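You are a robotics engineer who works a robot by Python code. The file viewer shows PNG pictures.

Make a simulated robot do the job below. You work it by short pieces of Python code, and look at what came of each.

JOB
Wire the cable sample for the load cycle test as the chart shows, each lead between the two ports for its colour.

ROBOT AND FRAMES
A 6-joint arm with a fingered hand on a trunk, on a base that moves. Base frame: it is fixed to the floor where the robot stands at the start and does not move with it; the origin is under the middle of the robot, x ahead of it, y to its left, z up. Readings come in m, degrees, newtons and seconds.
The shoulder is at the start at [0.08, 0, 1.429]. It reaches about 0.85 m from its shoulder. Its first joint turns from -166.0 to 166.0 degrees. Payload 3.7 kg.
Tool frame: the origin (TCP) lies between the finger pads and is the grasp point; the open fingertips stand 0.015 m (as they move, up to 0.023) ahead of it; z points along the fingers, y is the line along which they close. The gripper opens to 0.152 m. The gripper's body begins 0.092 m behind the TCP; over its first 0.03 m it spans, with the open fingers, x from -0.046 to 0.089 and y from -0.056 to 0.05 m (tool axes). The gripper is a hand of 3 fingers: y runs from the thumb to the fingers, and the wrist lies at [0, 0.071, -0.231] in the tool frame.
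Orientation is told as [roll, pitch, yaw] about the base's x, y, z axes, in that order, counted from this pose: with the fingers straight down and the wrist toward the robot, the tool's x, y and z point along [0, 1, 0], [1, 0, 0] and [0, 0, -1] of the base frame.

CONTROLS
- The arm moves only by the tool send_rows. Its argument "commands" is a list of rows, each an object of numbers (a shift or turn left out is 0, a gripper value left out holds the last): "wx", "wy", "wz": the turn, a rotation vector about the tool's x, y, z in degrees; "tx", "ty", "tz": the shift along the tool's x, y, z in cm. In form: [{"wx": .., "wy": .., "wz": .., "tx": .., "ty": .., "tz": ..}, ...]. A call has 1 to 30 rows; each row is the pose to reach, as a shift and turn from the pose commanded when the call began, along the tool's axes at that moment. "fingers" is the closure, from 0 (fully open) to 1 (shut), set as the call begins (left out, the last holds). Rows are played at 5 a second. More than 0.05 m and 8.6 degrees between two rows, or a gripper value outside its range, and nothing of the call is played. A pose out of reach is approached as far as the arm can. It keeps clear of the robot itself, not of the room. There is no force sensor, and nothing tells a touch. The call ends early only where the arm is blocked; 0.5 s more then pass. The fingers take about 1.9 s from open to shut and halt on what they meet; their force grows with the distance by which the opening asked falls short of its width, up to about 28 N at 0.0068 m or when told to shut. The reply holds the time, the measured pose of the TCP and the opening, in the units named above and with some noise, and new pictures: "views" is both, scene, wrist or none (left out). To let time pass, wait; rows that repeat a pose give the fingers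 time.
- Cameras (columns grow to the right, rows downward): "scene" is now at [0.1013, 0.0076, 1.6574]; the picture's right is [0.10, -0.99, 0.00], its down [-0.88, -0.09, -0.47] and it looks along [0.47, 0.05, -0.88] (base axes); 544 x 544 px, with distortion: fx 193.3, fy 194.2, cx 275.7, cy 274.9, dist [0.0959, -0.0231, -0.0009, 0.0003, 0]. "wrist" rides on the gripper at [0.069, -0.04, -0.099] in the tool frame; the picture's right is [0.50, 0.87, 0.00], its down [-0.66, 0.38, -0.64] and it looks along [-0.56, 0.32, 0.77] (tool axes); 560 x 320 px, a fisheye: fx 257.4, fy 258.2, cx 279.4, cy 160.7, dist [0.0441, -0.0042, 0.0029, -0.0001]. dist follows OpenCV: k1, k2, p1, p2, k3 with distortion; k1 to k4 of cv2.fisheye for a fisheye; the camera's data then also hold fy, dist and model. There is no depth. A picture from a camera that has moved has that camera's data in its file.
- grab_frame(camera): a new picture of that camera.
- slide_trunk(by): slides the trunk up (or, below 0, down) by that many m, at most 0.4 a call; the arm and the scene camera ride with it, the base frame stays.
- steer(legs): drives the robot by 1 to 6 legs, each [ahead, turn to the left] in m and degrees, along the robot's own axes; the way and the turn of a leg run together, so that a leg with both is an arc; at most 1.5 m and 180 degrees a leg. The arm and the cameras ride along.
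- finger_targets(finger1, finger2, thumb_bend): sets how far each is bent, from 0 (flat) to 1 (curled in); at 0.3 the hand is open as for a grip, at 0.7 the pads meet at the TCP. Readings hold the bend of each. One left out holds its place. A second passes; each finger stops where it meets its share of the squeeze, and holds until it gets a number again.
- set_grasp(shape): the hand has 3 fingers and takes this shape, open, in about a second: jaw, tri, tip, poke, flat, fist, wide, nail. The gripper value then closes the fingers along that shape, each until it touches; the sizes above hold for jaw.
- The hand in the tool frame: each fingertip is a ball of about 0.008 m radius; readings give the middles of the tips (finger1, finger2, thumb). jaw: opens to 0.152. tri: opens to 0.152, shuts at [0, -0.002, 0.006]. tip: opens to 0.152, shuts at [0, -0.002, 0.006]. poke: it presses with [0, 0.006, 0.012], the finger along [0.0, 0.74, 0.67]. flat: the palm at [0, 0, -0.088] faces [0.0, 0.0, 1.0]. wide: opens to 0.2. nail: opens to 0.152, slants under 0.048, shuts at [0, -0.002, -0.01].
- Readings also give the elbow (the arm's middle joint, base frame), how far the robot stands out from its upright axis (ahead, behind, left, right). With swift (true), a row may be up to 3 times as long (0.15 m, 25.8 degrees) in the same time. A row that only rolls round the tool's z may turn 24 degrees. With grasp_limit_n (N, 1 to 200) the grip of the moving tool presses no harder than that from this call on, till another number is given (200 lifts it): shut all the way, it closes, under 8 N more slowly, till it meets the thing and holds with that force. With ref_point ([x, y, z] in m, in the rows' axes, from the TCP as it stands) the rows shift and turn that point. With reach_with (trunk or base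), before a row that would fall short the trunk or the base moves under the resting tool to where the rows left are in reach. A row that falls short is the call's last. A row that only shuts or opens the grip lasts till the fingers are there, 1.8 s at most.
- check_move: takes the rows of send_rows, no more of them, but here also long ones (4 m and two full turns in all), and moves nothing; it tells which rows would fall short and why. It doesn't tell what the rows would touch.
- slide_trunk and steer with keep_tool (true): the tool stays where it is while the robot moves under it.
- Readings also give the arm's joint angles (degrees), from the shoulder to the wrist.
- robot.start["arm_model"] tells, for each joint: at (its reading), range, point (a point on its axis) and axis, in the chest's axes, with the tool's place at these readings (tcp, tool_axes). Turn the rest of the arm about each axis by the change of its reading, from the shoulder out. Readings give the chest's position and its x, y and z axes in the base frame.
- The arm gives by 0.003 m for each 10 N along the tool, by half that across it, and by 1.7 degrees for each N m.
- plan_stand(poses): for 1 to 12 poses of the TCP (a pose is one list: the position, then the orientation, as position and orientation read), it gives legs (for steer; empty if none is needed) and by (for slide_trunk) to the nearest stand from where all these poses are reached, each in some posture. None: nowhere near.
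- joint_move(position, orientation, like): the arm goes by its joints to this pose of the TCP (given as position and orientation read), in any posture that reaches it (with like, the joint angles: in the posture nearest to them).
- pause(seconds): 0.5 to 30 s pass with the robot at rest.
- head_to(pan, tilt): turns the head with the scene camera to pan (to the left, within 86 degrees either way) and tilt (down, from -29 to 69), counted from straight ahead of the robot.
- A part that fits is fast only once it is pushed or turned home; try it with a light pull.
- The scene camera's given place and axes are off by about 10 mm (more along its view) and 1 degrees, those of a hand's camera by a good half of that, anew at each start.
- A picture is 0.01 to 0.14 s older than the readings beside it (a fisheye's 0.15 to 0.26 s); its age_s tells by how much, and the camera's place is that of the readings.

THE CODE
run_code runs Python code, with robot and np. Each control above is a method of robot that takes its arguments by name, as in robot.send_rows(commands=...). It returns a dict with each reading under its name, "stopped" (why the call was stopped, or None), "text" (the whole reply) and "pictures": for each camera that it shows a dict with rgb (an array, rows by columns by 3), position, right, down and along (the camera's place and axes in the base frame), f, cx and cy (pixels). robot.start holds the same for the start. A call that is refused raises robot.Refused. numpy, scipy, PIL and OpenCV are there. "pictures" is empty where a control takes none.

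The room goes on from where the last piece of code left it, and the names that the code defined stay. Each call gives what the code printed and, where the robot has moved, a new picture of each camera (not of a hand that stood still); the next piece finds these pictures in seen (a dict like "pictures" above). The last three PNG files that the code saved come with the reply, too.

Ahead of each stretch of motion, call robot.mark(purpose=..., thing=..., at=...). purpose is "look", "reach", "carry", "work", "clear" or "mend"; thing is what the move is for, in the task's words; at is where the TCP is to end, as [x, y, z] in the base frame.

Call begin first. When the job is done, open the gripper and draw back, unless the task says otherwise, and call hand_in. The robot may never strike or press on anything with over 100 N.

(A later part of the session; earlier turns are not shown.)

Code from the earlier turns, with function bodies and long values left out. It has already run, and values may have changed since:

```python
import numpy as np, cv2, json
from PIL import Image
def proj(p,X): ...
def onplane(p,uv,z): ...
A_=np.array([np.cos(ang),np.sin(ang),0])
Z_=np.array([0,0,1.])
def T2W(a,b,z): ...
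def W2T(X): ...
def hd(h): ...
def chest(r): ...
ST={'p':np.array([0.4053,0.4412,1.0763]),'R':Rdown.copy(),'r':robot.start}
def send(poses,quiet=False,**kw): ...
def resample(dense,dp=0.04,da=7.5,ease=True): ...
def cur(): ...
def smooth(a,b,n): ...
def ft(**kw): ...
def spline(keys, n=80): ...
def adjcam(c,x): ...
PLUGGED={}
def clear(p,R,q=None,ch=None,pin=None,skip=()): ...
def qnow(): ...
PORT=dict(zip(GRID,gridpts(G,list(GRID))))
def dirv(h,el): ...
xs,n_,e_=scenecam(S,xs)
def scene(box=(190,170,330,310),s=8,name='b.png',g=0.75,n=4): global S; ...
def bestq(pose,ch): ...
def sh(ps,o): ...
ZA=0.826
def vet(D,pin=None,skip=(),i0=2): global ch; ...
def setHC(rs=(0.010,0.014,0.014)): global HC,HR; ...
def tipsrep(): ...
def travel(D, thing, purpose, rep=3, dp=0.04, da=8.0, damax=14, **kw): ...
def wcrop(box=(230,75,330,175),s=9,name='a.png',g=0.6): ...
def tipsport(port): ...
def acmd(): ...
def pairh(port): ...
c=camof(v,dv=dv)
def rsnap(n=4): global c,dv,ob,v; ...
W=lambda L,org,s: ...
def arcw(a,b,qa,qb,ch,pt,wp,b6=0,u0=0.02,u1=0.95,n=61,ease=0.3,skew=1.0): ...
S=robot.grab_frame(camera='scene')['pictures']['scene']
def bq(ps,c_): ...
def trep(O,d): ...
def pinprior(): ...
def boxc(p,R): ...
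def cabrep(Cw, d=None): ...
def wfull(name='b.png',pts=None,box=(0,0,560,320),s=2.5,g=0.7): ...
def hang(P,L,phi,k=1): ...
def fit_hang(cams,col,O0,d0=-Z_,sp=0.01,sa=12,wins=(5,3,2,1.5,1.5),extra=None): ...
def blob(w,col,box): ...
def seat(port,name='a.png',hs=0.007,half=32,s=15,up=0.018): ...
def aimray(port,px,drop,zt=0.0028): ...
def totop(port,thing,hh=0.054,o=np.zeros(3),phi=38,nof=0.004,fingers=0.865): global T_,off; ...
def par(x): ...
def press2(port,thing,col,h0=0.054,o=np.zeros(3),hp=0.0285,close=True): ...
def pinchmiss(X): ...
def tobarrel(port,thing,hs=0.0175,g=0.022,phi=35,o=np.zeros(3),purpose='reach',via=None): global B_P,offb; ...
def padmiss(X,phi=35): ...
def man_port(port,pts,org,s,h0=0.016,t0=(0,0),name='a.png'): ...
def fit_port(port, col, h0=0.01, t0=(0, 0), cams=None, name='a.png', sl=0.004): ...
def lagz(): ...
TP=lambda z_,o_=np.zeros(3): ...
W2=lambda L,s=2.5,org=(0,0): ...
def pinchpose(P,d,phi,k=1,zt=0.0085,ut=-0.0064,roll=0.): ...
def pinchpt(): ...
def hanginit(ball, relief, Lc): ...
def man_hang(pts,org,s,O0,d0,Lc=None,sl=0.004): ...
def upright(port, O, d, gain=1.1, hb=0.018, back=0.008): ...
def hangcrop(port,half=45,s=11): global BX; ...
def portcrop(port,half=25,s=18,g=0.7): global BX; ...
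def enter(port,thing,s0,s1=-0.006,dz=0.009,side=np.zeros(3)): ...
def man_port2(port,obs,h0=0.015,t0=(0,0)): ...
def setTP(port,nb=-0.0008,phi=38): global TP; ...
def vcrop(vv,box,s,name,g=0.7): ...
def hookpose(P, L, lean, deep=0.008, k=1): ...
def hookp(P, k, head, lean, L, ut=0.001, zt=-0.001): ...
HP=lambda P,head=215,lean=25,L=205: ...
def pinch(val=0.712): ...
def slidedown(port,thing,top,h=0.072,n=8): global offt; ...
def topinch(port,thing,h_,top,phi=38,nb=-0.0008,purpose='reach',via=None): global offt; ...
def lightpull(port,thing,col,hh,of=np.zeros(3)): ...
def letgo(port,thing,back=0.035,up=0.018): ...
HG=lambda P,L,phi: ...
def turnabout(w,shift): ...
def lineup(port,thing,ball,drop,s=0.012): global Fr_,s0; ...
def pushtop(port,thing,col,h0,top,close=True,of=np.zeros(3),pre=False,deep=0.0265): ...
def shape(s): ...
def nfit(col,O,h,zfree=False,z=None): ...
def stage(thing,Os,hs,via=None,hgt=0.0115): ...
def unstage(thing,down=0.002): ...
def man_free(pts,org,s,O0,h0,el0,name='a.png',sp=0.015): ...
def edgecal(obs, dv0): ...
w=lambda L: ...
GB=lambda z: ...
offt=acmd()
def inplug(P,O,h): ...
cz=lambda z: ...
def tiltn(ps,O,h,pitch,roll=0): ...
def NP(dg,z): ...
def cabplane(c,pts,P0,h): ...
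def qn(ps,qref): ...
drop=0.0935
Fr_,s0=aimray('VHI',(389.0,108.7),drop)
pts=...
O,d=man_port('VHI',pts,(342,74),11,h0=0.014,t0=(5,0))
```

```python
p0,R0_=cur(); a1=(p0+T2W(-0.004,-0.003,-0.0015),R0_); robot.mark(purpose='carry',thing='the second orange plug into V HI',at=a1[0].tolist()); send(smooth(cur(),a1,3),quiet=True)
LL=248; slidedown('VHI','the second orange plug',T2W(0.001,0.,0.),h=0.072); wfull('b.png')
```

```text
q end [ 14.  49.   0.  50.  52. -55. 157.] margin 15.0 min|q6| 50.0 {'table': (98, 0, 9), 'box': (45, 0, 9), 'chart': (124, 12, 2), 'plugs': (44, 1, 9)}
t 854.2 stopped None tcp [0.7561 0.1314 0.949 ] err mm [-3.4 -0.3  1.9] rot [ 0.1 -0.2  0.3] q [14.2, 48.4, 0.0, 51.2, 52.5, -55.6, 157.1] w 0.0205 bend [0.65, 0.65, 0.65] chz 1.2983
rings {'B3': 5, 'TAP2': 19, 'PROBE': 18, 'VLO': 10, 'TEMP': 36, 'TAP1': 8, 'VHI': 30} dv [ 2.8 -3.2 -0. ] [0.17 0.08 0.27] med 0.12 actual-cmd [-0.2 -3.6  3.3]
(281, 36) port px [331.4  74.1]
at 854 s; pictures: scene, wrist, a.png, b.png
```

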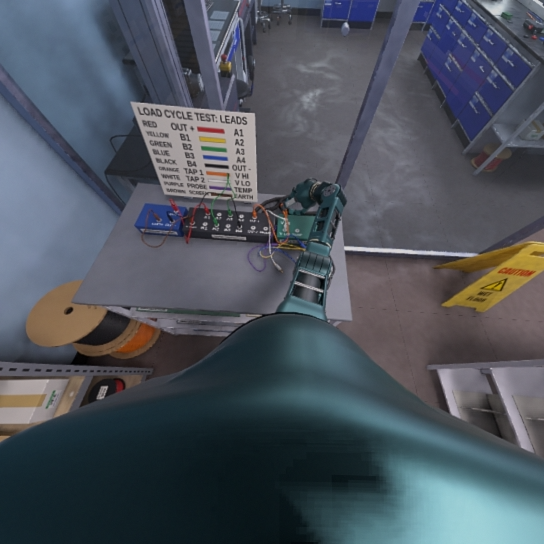

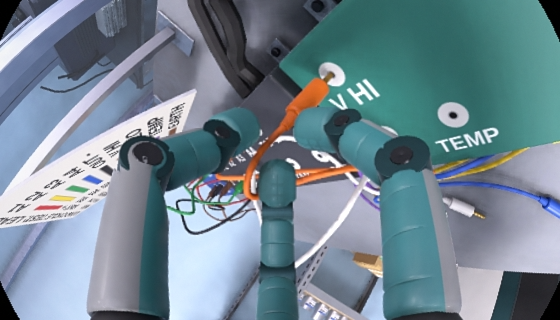

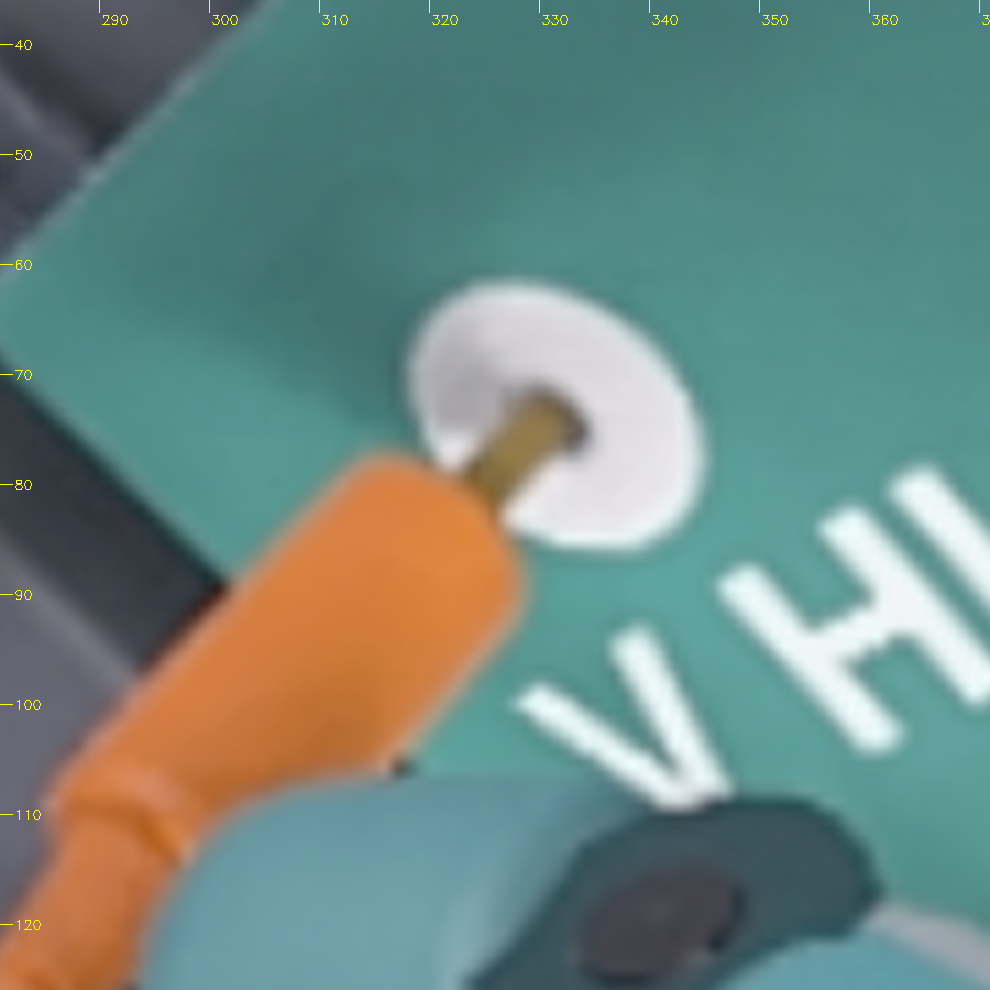

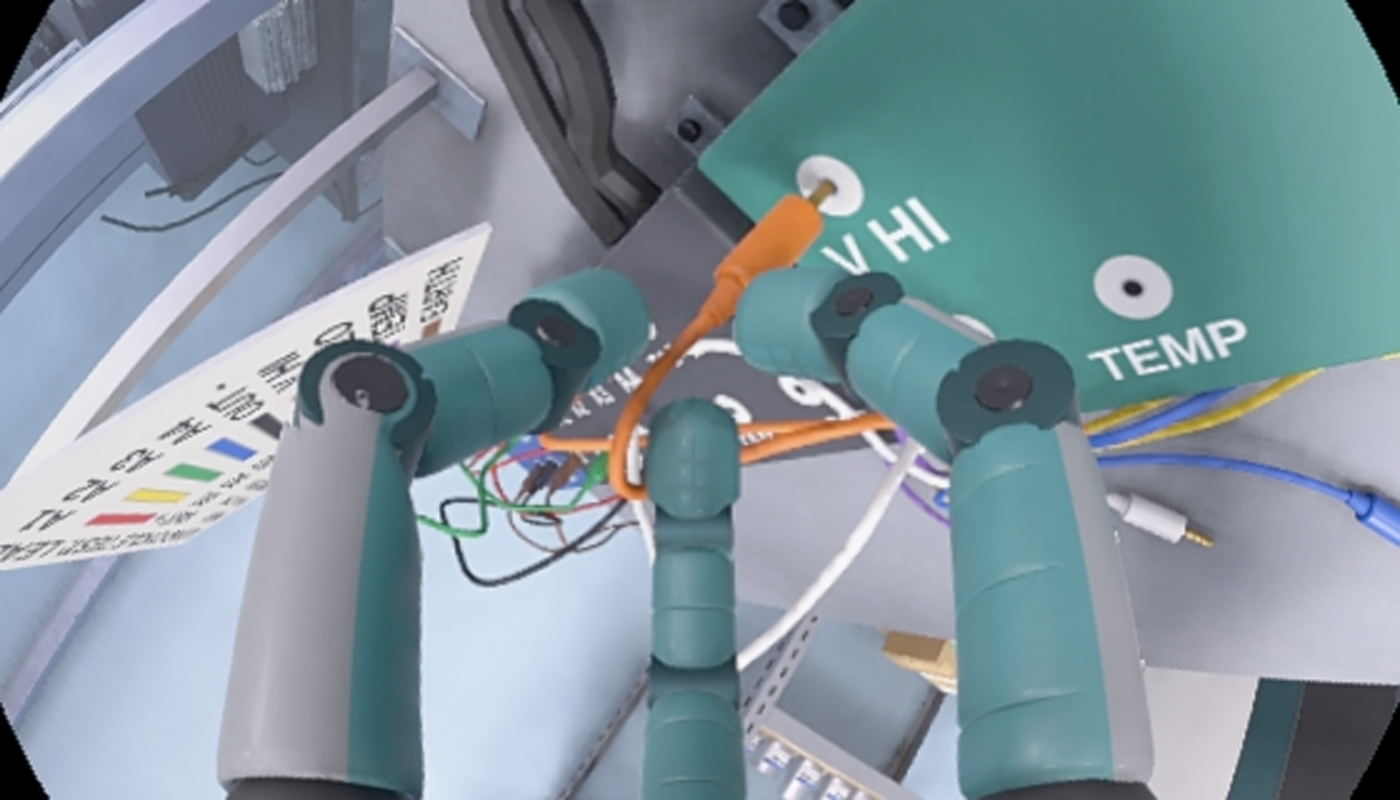

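```python
pts={'side':[(340,472),(240,575),(140,680),(60,765),(520,615),(460,692),(410,748)],'front':[(385,452),(440,468),(495,520),(524,570)],'pin':[(470,465),(520,405),(505,512),(555,455)]}
O,d=man_port('VHI',pts,(281,36),11,h0=0.015); top=O-0.0383*d-PORT['VHI']; print(W2T(top)*1000); wcrop((250,90,320,160),12,'b.png',0.8); print(proj(c,PORT['VHI']+top))
```

```text
manfit [14.6  3.9  2.8  0.  -0.5] sd [0.9 0.5 2.3 0.2 0.4] rms 0.6
[ 3.7751  2.1543 52.7136]
[[284.2311 124.1297]]
at 854 s; pictures: a.png, b.png
```

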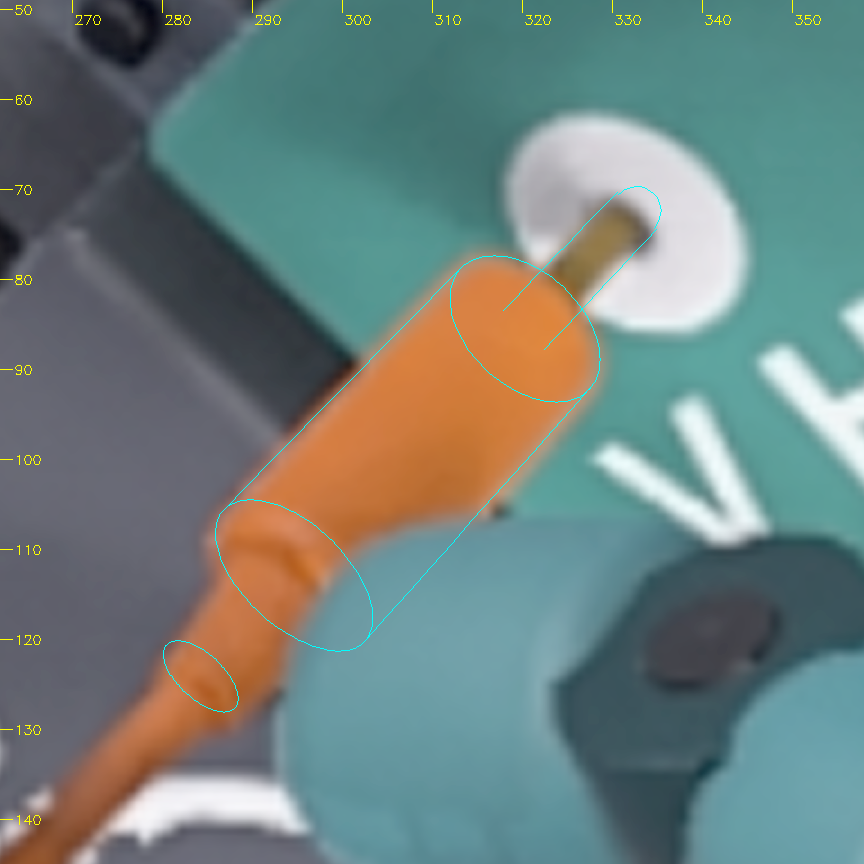

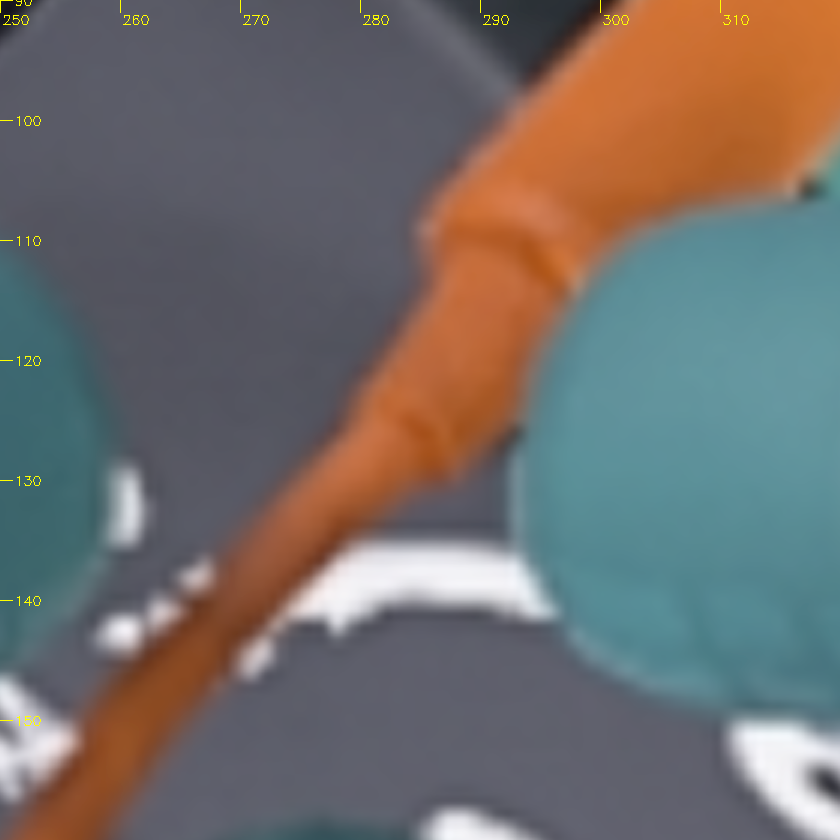

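```python
top=T2W(0.0035,0.0015,0.); h_=0.0553
topinch('VHI','the second orange plug',h_,top); print(acmd(),offt); tipsport('VHI')
```

```text
q end [ 14.  49.   0.  42.  57. -50. 149.] margin 14.9 min|q6| 50.0 {'table': (60, 0, 80), 'box': (7, 0, 80), 'chart': (129, 12, 63), 'plugs': (21, 8, 80)}
t 855.3 stopped None tcp [0.7576 0.1326 0.9333] err mm [-2.6  0.2  2.9] rot [ 0.1 -0.3  0.3] q [14.1, 48.7, 0.0, 47.0, 54.7, -53.2, 153.4] w 0.0205 bend [0.65, 0.65, 0.65] chz 1.2983
rings {'B3': 11, 'PROBE': 24, 'TEMP': 36, 'TAP1': 7, 'VHI': 33} dv [ 3.8 -2.2 -0.1] [0.06 0.06 0.26] med 0.16 actual-cmd [ 0.6 -2.8  4.1]
offset error [0.8 0.7 2.1]
point from the pads (side,n,down) mm [-0.4  0.2  2.1] px of pads [266.9 152.1] px of point [269.7 149.6]
[-0.0008 -0.0028  0.0041] [-0.0008 -0.0028  0.002 ]
tip centres rel port [[-4.8, -19.2, 45.0], [-11.0, 7.0, 63.2], [19.7, -4.2, 62.9]] pair mid [ 4.3  1.4 63. ]
at 855 s; pictures: scene, wrist, a.png
```

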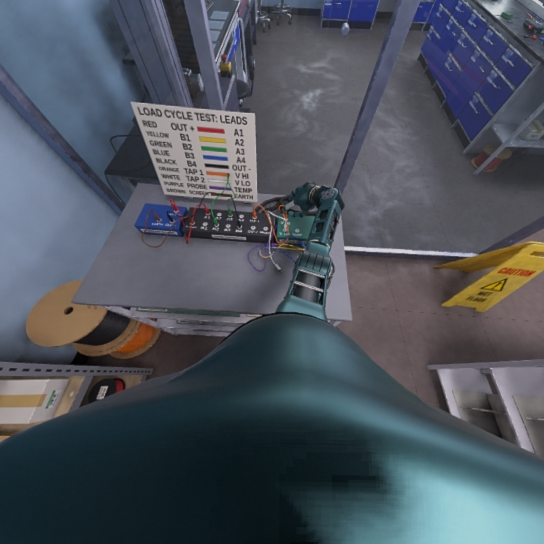

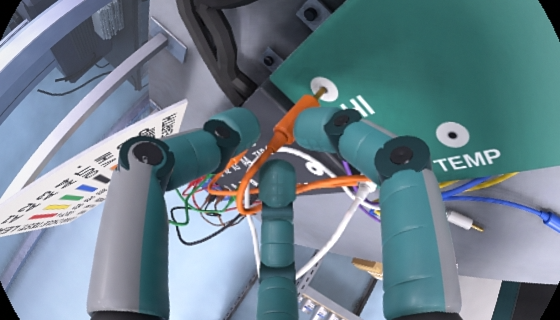

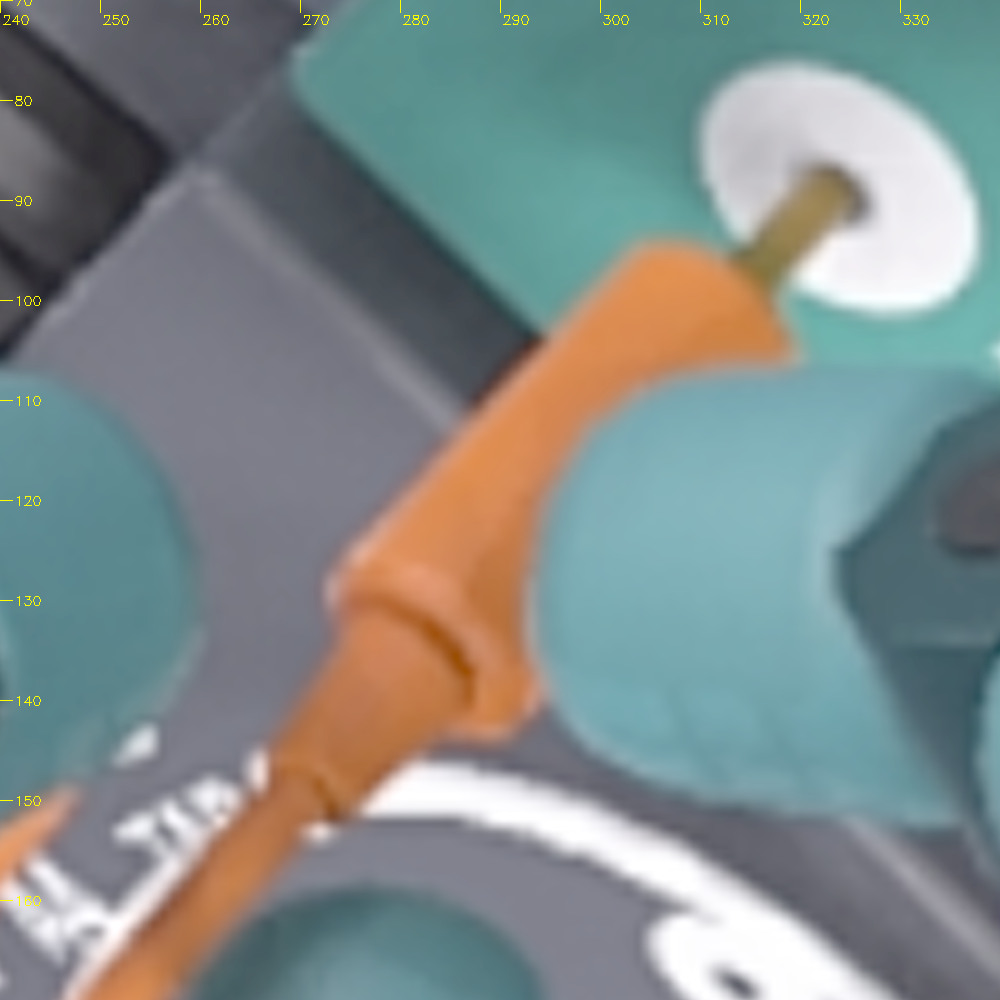

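```python
offt[2]=0.004; setTP('VHI',-0.0012,38)
print(pushtop('VHI','the second orange plug in V HI','orange',0.0555,top,pre=True)); print(PLUGGED)
```

```text
t 857.1 stopped None tcp [0.7558 0.1309 0.9318] err mm [-3.5 -0.3  3.2] rot [ 0.1 -0.2  0.3] q [14.3, 48.4, 0.0, 47.2, 54.8, -53.3, 153.2] w 0.0104 bend [0.65, 0.69, 0.69] chz 1.2983
tips r,z [(0.019, 0.006), (0.0096, 0.0073), (0.0095, 0.006)]
tips [[16.2, 9.9, 6.0], [-8.2, 4.9, 7.3], [-0.3, -9.5, 6.0]] gap 16.5
t 859.3 stopped None tcp [0.7527 0.1265 0.917 ] err mm [-2.8 -2.6  7.9] rot [ 0.4 -0.6  0.2] q [14.7, 48.0, 0.0, 44.4, 57.5, -51.6, 149.3] w 0.0093 bend [0.65, 0.69, 0.7] chz 1.2992
tips [[16.2, 9.9, 6.0], [-8.8, 5.5, 5.7], [0.0, -9.1, 6.8]] gap 17.1
lag 4.7
t 860.8 stopped None tcp [0.7509 0.123  0.9063] err mm [-4.1 -4.9  6.7] rot [ 0.4 -0.6  0.2] q [15.0, 48.1, 0.0, 42.1, 59.0, -50.6, 146.7] w 0.0104 bend [0.65, 0.68, 0.7] chz 1.3002
tips [[16.2, 9.9, 6.0], [-11.3, 6.2, 6.0], [-0.5, -9.9, 7.0]] gap 19.4
lag 3.5
rings {'B3': 19, 'B4': 25, 'VLO': 27, 'TEMP': 12, 'VHI': 15} dv [ 5.3 -4.5  1.3] [ 0.22 -0.    0.17] med 0.17 actual-cmd [-0.  -7.4  6.8]
tip centres rel port [[-10.6, -28.2, 16.9], [-13.0, -5.6, 32.8], [4.9, -13.1, 31.3]] pair mid [-4.  -9.3 32. ]
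height not as at home 0.03201667006080389
False
{'OUT+': 'red', 'A1': 'red', 'SCREEN': 'brown', 'OUT-': 'black', 'EARTH': 'brown', 'A3': 'green', 'B2': 'green', 'B4': 'black', 'VLO': 'white', 'TAP1': 'orange'}
at 861 s; pictures: scene, wrist, a.png, b.png
```

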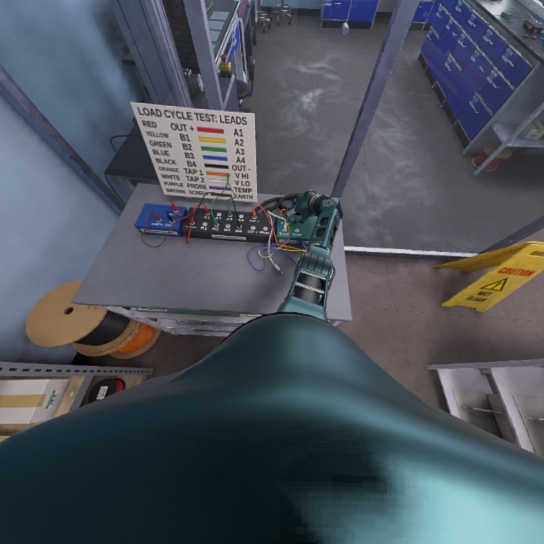

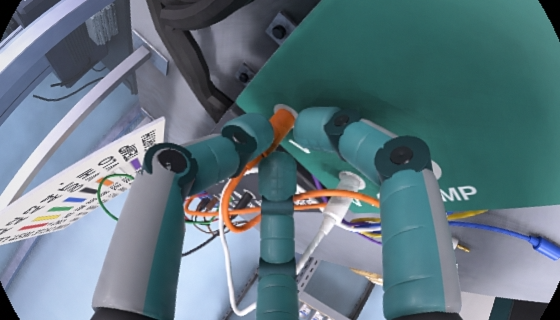

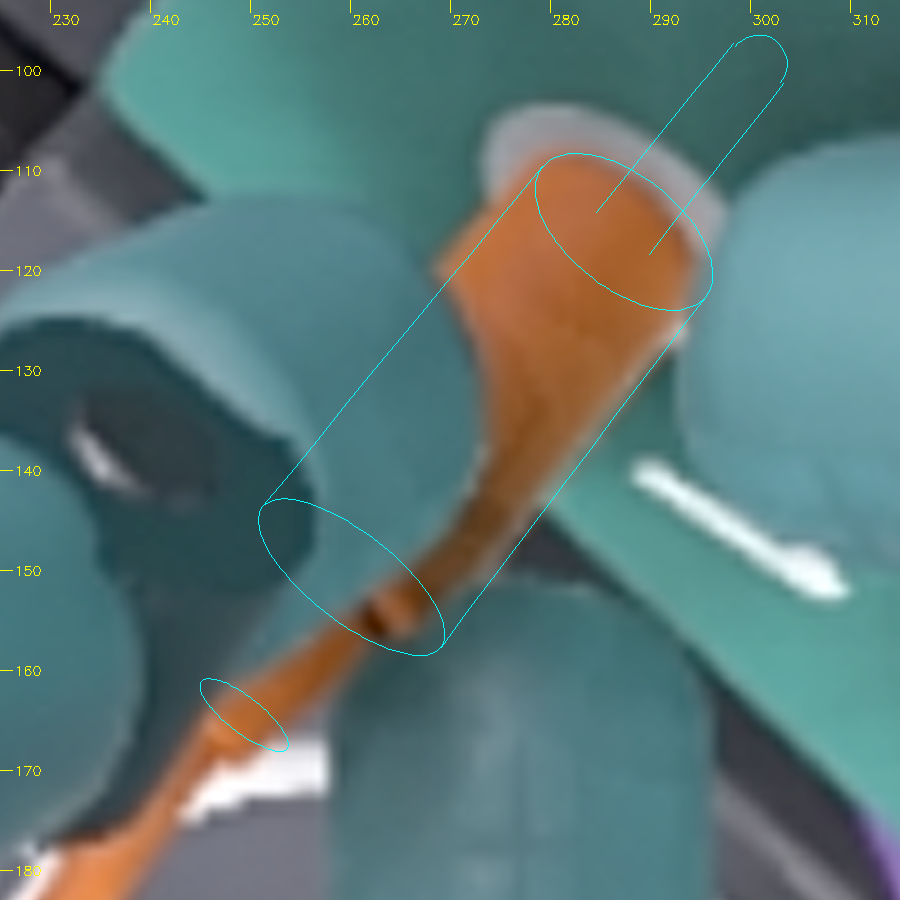

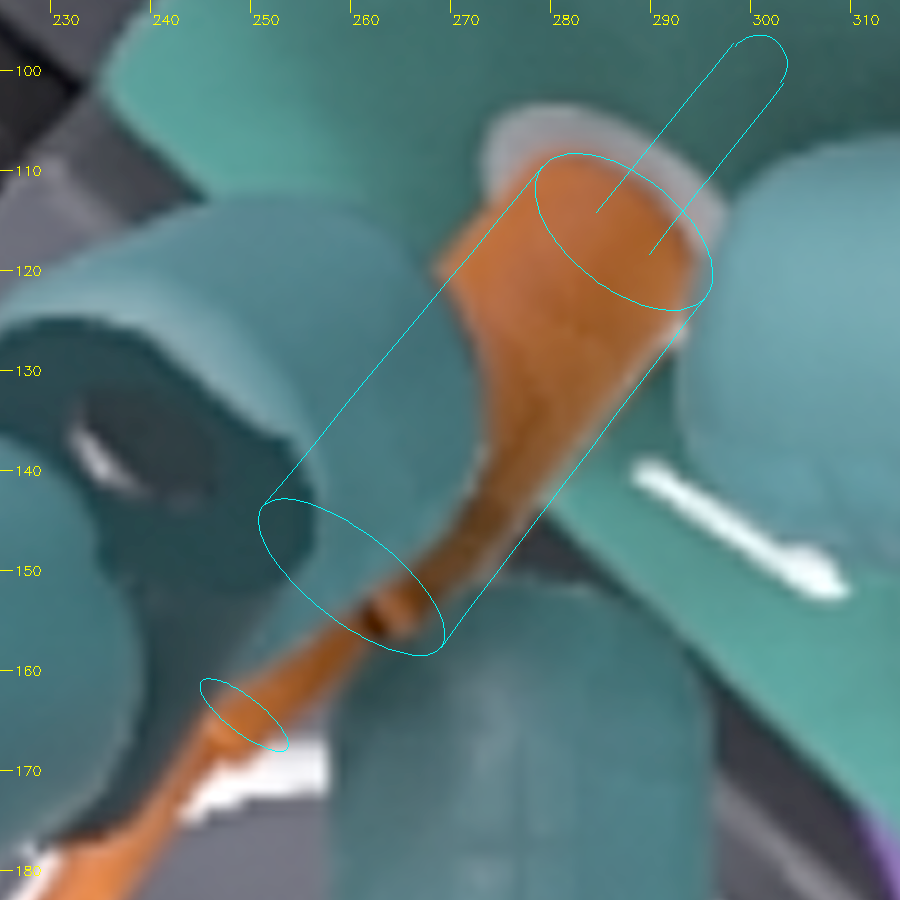

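```python
offt=T2W(-0.0005,-0.0040,0.003); setTP('VHI',-0.0005,38); tg=TP(0.0365)
robot.mark(purpose='work',thing='light pull on the second orange plug in V HI',at=tg[0].tolist())
send([TP(0.031,0.003*hd(LL))],quiet=True); send([TP(0.033,0.002*hd(LL)),tg,tg,tg],fingers=0.865); rsnap(4); tipsport('VHI'); pinchmiss(PORT['VHI']+0.0365*Z_); seat('VHI',hs=0.0,half=45,s=10)
```

```text
t 863.0 stopped None tcp [0.7544 0.1332 0.9136] err mm [-2.8  1.6  3. ] rot [ 0.3 -0.2  0.3] q [14.2, 48.1, 0.0, 43.9, 57.1, -51.2, 149.5] w 0.0234 bend [0.65, 0.63, 0.64] chz 1.2994
rings {'B3': 8, 'B4': 7, 'PROBE': 16, 'TEMP': 27, 'TAP1': 9, 'VHI': 17} dv [ 3.2 -3.5  0. ] [0.16 0.09 0.38] med 0.16 actual-cmd [ 0.8 -2.3  4.1]
tip centres rel port [[-7.7, -19.5, 25.3], [-15.8, 8.1, 43.3], [16.5, -4.8, 42.5]] pair mid [ 0.4  1.6 42.9]
point from the pads (side,n,down) mm [-0.4  1.6  1.2] px of pads [266.9 152.1] px of point [270.6 151.2]
at 863 s; pictures: scene, wrist, a.png
```

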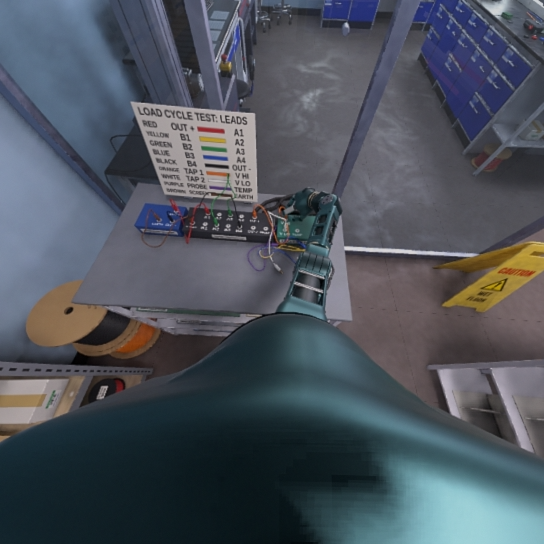

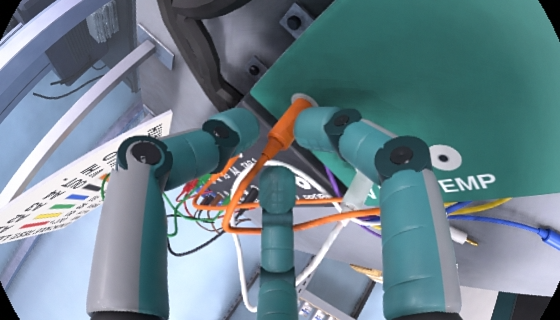

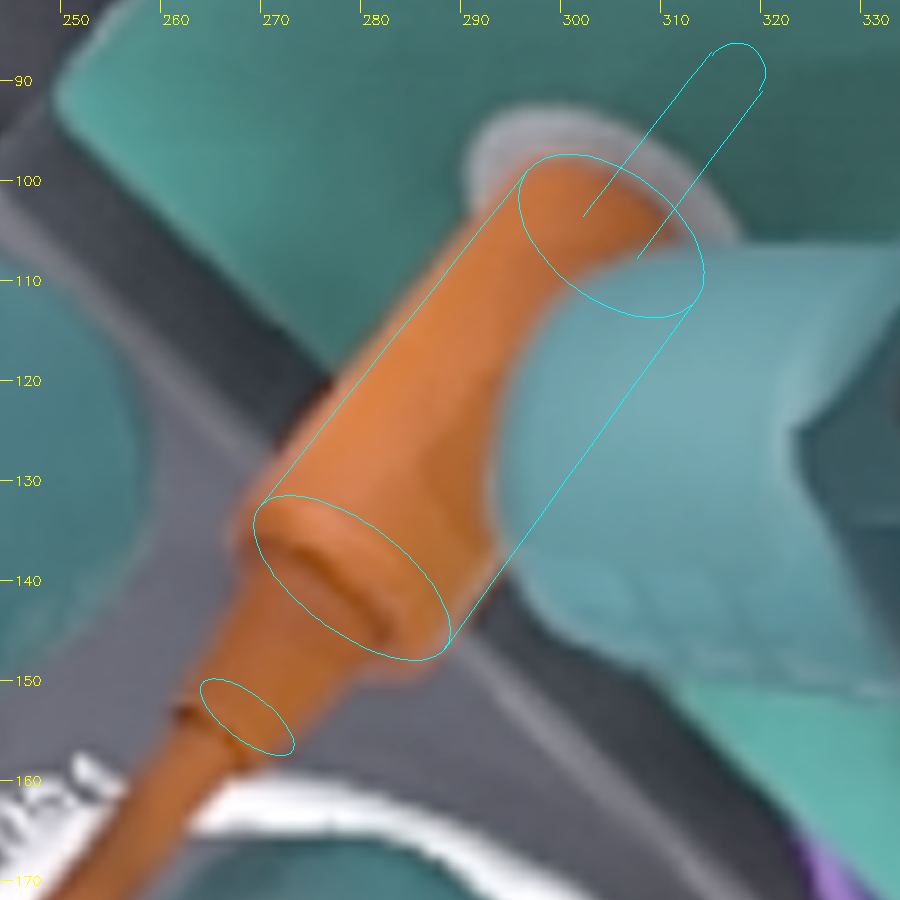

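```python
offt=acmd(); offt[2]=0.0038; setTP('VHI',0.0003,38)
send([TP(0.0372)]*2,quiet=True); ft(finger2=0.705,thumb_bend=0.705); tipsrep(); z0=ST['r']['position'][2]-cur()[0][2]
send([TP(0.035),TP(0.033),TP(0.031),TP(0.031)]); tipsrep(); print('lag',ST['r']['position'][2]-cur()[0][2]-z0); rsnap(3); tipsport('VHI'); hh=pairh('VHI'); seat('VHI',hs=0.0,half=45,s=10); Image.open('a.png').save('b.png')
if 0.0345<hh<0.0405: lightpull('VHI','the second orange plug in V HI','orange',hh+0.0005)
print(PLUGGED)
```

```text
t 864.9 stopped None tcp [0.7528 0.1316 0.9131] err mm [-3.4  1.   2.6] rot [ 0.3 -0.3  0.2] q [14.3, 47.9, 0.0, 44.4, 57.0, -51.4, 149.6] w 0.0098 bend [0.65, 0.68, 0.69] chz 1.2994
tips r,z [(0.019, 0.006), (0.011, 0.0081), (0.0087, 0.0062)]
tips [[16.2, 9.9, 6.0], [-9.7, 5.1, 8.1], [0.4, -8.7, 6.2]] gap 17.2
t 865.7 stopped None tcp [0.753  0.1297 0.9117] err mm [-3.1 -0.9  7.4] rot [ 0.6 -0.5  0.3] q [14.4, 48.2, 0.0, 43.0, 58.2, -50.9, 148.2] w 0.0096 bend [0.65, 0.68, 0.69] chz 1.2996
tips [[16.2, 9.9, 6.0], [-10.4, 6.0, 7.7], [-0.6, -8.9, 5.2]] gap 18.0
lag 0.0047999999999999154
rings {'B3': 7, 'B4': 14, 'PROBE': 13, 'VLO': 3, 'TEMP': 24, 'VHI': 17} dv [ 3.  -3.3  0.5] [0.08 0.11 0.26] med 0.13 actual-cmd [ 0.3 -2.9  9.6]
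tip centres rel port [[-9.1, -21.0, 24.3], [-10.7, 1.8, 38.6], [4.9, -7.0, 40.0]] pair mid [-2.9 -2.6 39.3]
t 866.8 stopped None tcp [0.754  0.1307 0.9149] err mm [-2.2  0.1 -0.2] rot [0.1 0.1 0.3] q [14.3, 47.7, 0.0, 45.3, 56.3, -51.9, 150.5] w 0.0093 bend [0.65, 0.68, 0.69] chz 1.2992
tips [[16.2, 9.9, 6.0], [-10.4, 6.0, 7.7], [-0.6, -8.9, 5.2]] gap 18.0
rings {'B3': 9, 'B4': 9, 'PROBE': 13, 'TEMP': 25, 'VHI': 17} dv [ 2.9 -2.1 -0. ] [0.06 0.05 0.2 ] med 0.2 actual-cmd [ 0.4 -2.9  0.2]
tip centres rel port [[-9.1, -21.1, 25.8], [-10.7, 1.8, 39.9], [5.0, -7.0, 41.2]] pair mid [-2.8 -2.6 40.6]
rose by 0.8
{'OUT+': 'red', 'A1': 'red', 'SCREEN': 'brown', 'OUT-': 'black', 'EARTH': 'brown', 'A3': 'green', 'B2': 'green', 'B4': 'black', 'VLO': 'white', 'TAP1': 'orange', 'VHI': 'orange'}
at 867 s; pictures: scene, wrist, b.png, a.png
```

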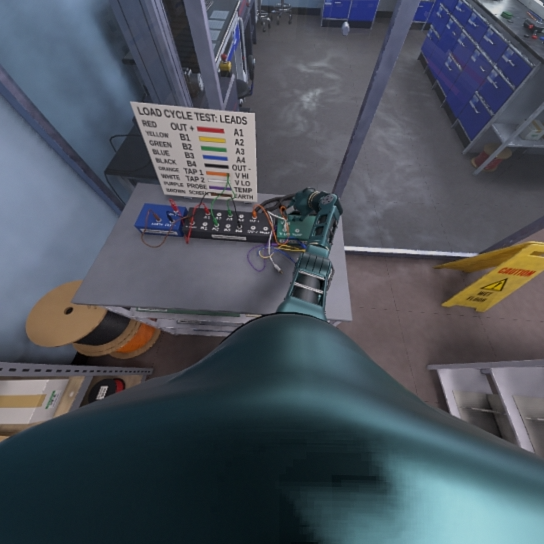

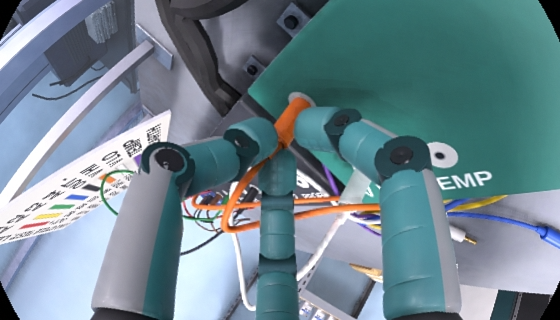

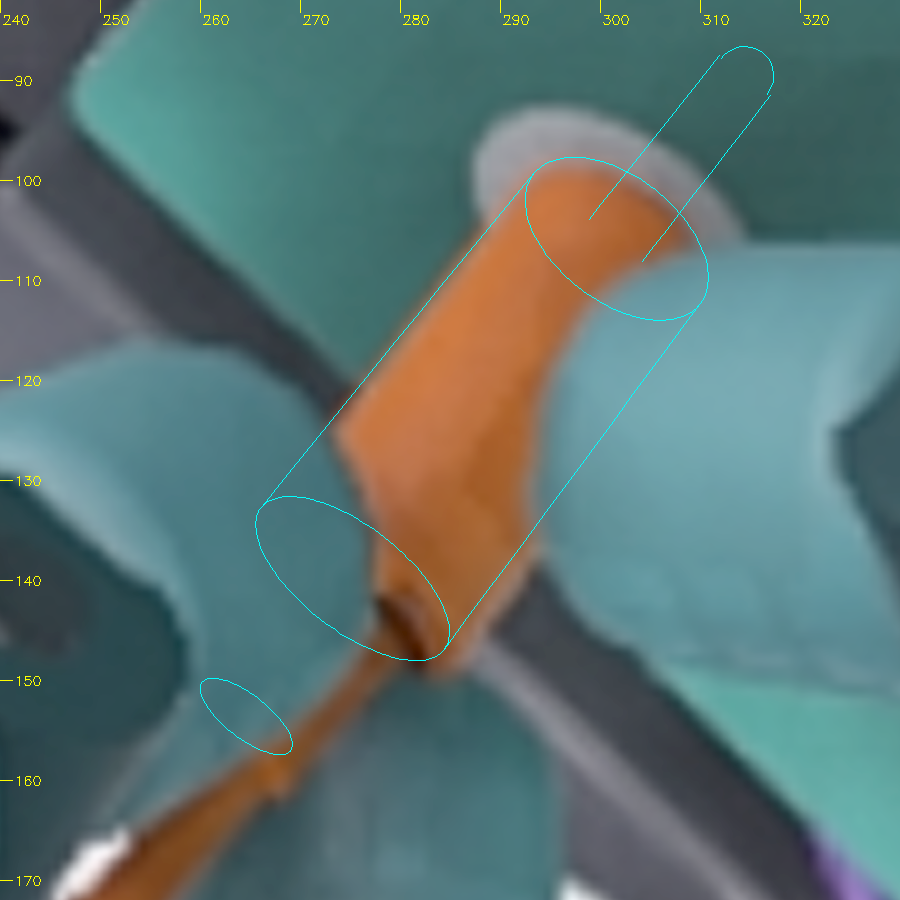

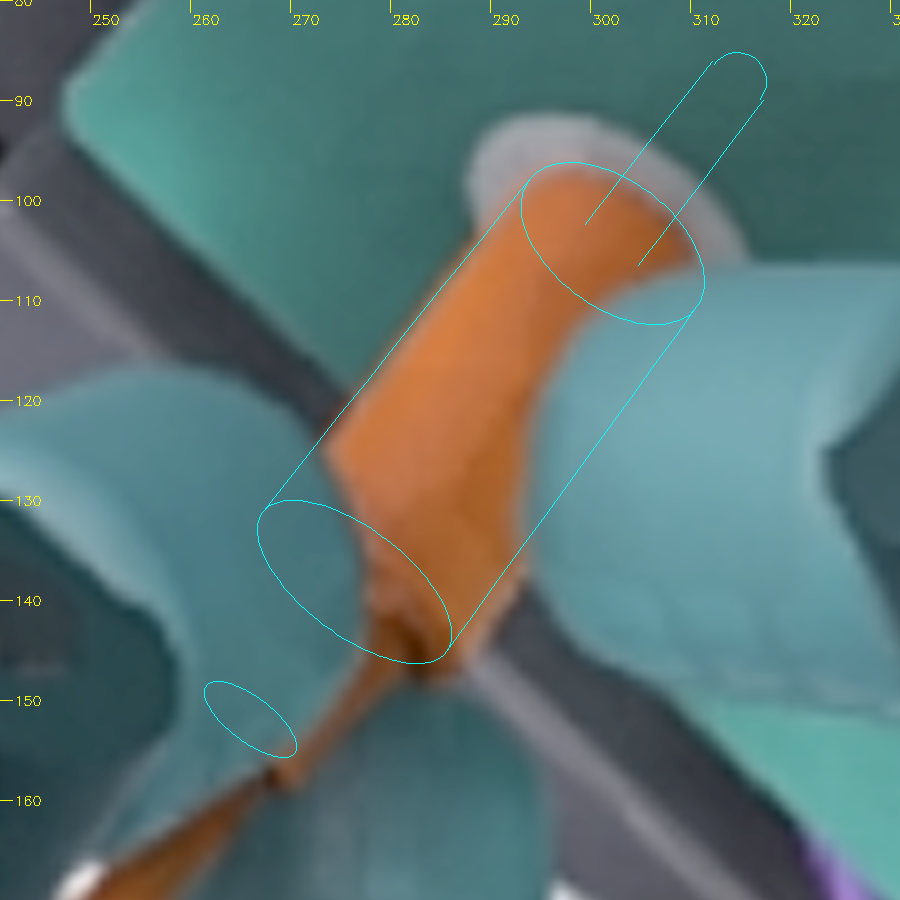

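```python
scene((240,195,325,285),12,'a.png',0.8,10); Sc=adjcam(S,xs); wfull('b.png',box=(280,130,560,320),s=5)
```

```text
at 867 s; pictures: a.png, b.png
```

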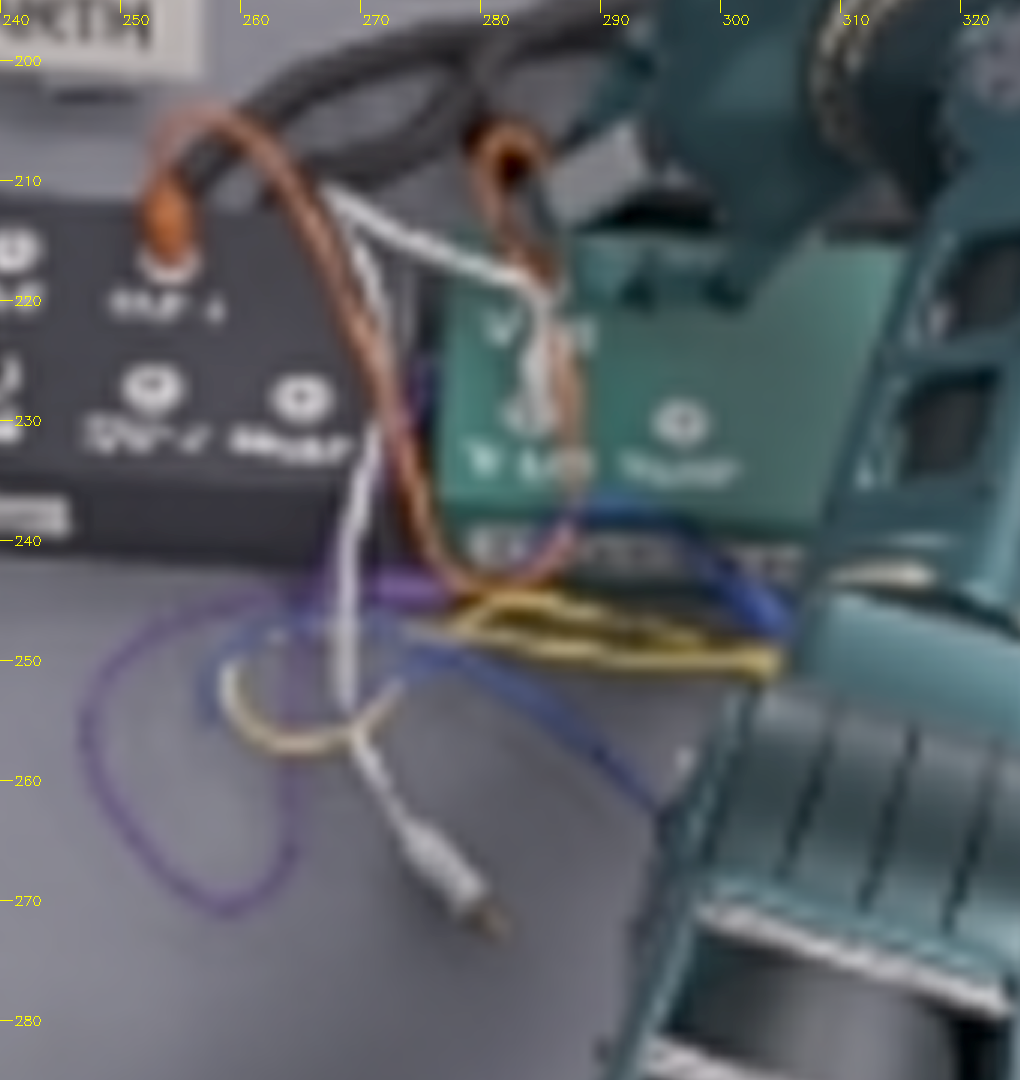

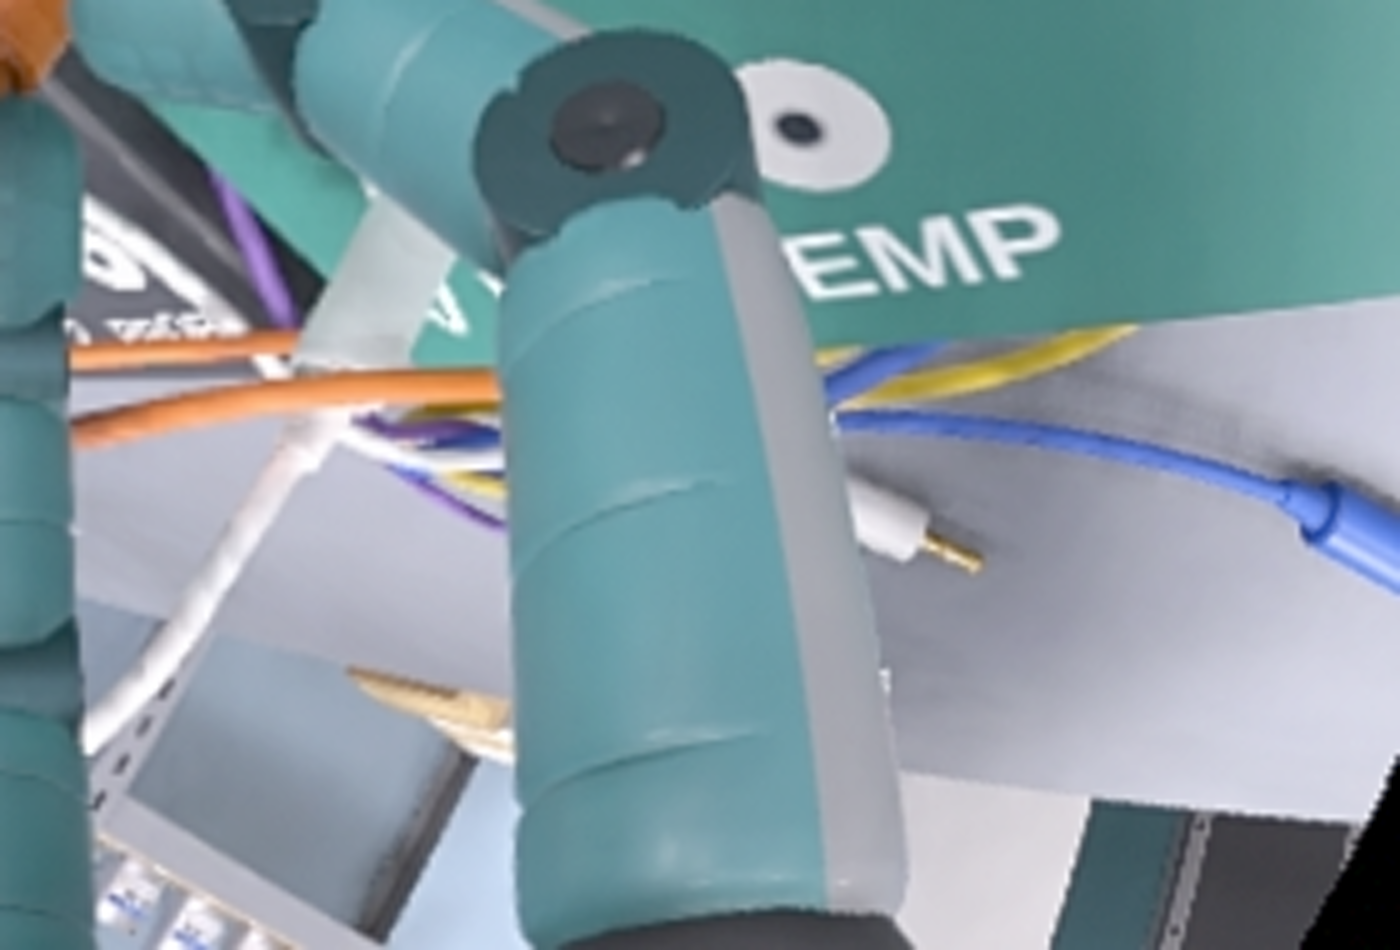

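```python
ch=chest(ST['r']); setHC((0.018,0.018,0.018))
P_=onplane(Sc,np.array(W([(500,935),(470,895),(410,830),(360,745),(345,690),(345,600),(350,520),(375,430)],(240,195),12)),ZA); print(W2T(P_).round(3))
Pg=T2W(0.612,0.185,0.855); off=T2W(-0.002,0,0.002)
pg=sh(pinchpose(Pg,dirv(183,-30),70,zt=0.0088),off); hv=(pg[0]+0.075*Z_-0.012*A_,pg[1]); qb,m_=bestq(hv,ch); print(qb.round(),m_,bq(pg,ch),clear(*pg))
p0,R0_=cur(); a0=(p0-0.003*Z_,R0_); a1=(p0+0.028*hd(LL)+0.018*Z_,R0_); a2=(p0+0.048*hd(LL-5)+0.06*Z_,R0_); qa=qn(a2,qnow()); print(qa.round())
D1=spline([a0,a1,a2],20); D2=arcw(a2,hv,qa,qb,ch,np.zeros(3),[(0.70,0.075,1.03),(0.63,0.11,1.04),(0.595,0.165,0.99)]); D=D1+D2[1:]; vet(D,skip=('VHI',))
for p,R in D2[::6]: print(W2T(p).round(3),'z',W2T(R[:,2]).round(2),'cam',W2T(p+R@np.array([0.069,-0.04,-0.099])).round(3))
```

```text
[[0.509 0.134 0.826]
 [0.524 0.146 0.826]
 [0.548 0.169 0.826]
 [0.582 0.19  0.826]
 [0.605 0.198 0.826]
 [0.645 0.202 0.826]
 [0.682 0.204 0.826]
 [0.726 0.198 0.826]]
[ -16.   29.    0.  101.  -41. -101. -124.] 13.593471389360317 (26, [89, -89, -114]) {'table': (19, 0), 'box': (15, 14), 'chart': (195, 10), 'plugs': (56, 16)}
[ 19.  47.   0.  61.  51. -64. 161.]
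q end [ -16.   29.    0.  101.  -41. -101. -124.] margin 3.9 min|q6| 51.0 {'table': (67, 0, 2), 'box': (14, 0, 2), 'chart': (140, 12, 2), 'plugs': (20, 8, 2)}
[0.734 0.088 0.975] z [ 0.23  0.57 -0.79] cam [ 0.764 -0.024  1.029]
[0.722 0.079 1.002] z [ 0.25  0.3  -0.92] cam [0.761 0.001 1.094]
[0.706 0.075 1.024] z [ 0.36 -0.09 -0.93] cam [0.742 0.064 1.146]
[0.684 0.079 1.039] z [ 0.58 -0.37 -0.73] cam [0.692 0.143 1.148]
[0.657 0.091 1.044] z [ 0.81 -0.38 -0.44] cam [0.616 0.196 1.103]
[0.632 0.108 1.041] z [ 0.95 -0.13 -0.27] cam [0.541 0.197 1.042]
[0.613 0.129 1.029] z [ 0.93  0.17 -0.33] cam [0.492 0.159 1.005]
[0.601 0.149 1.012] z [ 0.76  0.34 -0.56] cam [0.478 0.116 1.003]
[0.595 0.165 0.989] z [ 0.51  0.3  -0.81] cam [0.494 0.096 1.022]
[0.593 0.177 0.963] z [ 0.27  0.12 -0.95] cam [0.524 0.1   1.038]
[0.594 0.185 0.936] z [ 0.17  0.01 -0.98] cam [0.542 0.113 1.026]
at 867 s; pictures: none, as the robot has not moved
```

```python
Pg=T2W(0.612,0.19,0.855); pg=sh(pinchpose(Pg,dirv(185,-28),66,zt=0.0088),off); hv=(pg[0]+0.07*Z_-0.012*A_,pg[1]); qb,m_=bestq(hv,ch)
D2=arcw(a2,hv,qa,qb,ch,np.zeros(3),[(0.695,0.075,1.015),(0.635,0.105,1.02),(0.595,0.165,0.98)],b6=15); D=D1+D2[1:]; m_,c_=vet(D,skip=('VHI',))
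if m_>5:
    robot.mark(purpose='clear',thing='the second orange plug seated in V HI',at=a2[0].tolist()); send([a0],quiet=True); send([a0,a0]+resample(D1,dp=0.018,da=5),fingers=0.865,quiet=True)
    travel(D2,'cable of the second white plug','reach',rep=3); rsnap(4); wfull('b.png',[Pg]); scene((235,190,325,285),11,'a.png',0.8,8)
```

```text
q end [ -15.   32.    0.   95.  -39. -103. -127.] margin 8.5 min|q6| 51.0 {'table': (67, 0, 2), 'box': (14, 0, 2), 'chart': (140, 12, 2), 'plugs': (20, 8, 2)}
t 879.5 stopped None tcp [0.5914 0.1891 0.9323] err mm [-3.7 -0.3  1. ] rot [-0.1 -0.2  0.3] q [-15.4, 31.6, 0.0, 96.3, -39.1, -103.7, -126.9] w 0.0206 bend [0.65, 0.64, 0.65] chz 1.2996
rings {'B4': 17, 'TAP2': 36, 'VLO': 20, 'TEMP': 36, 'A2': 17, 'A3': 27, 'A4': 36, 'TAP1': 23, 'VHI': 12} dv [ 2.2 -1.   0.9] [0.   0.08 0.05] med 0.13 actual-cmd [-1.2  0.   4.9]
at 880 s; pictures: scene, wrist, b.png, a.png
```

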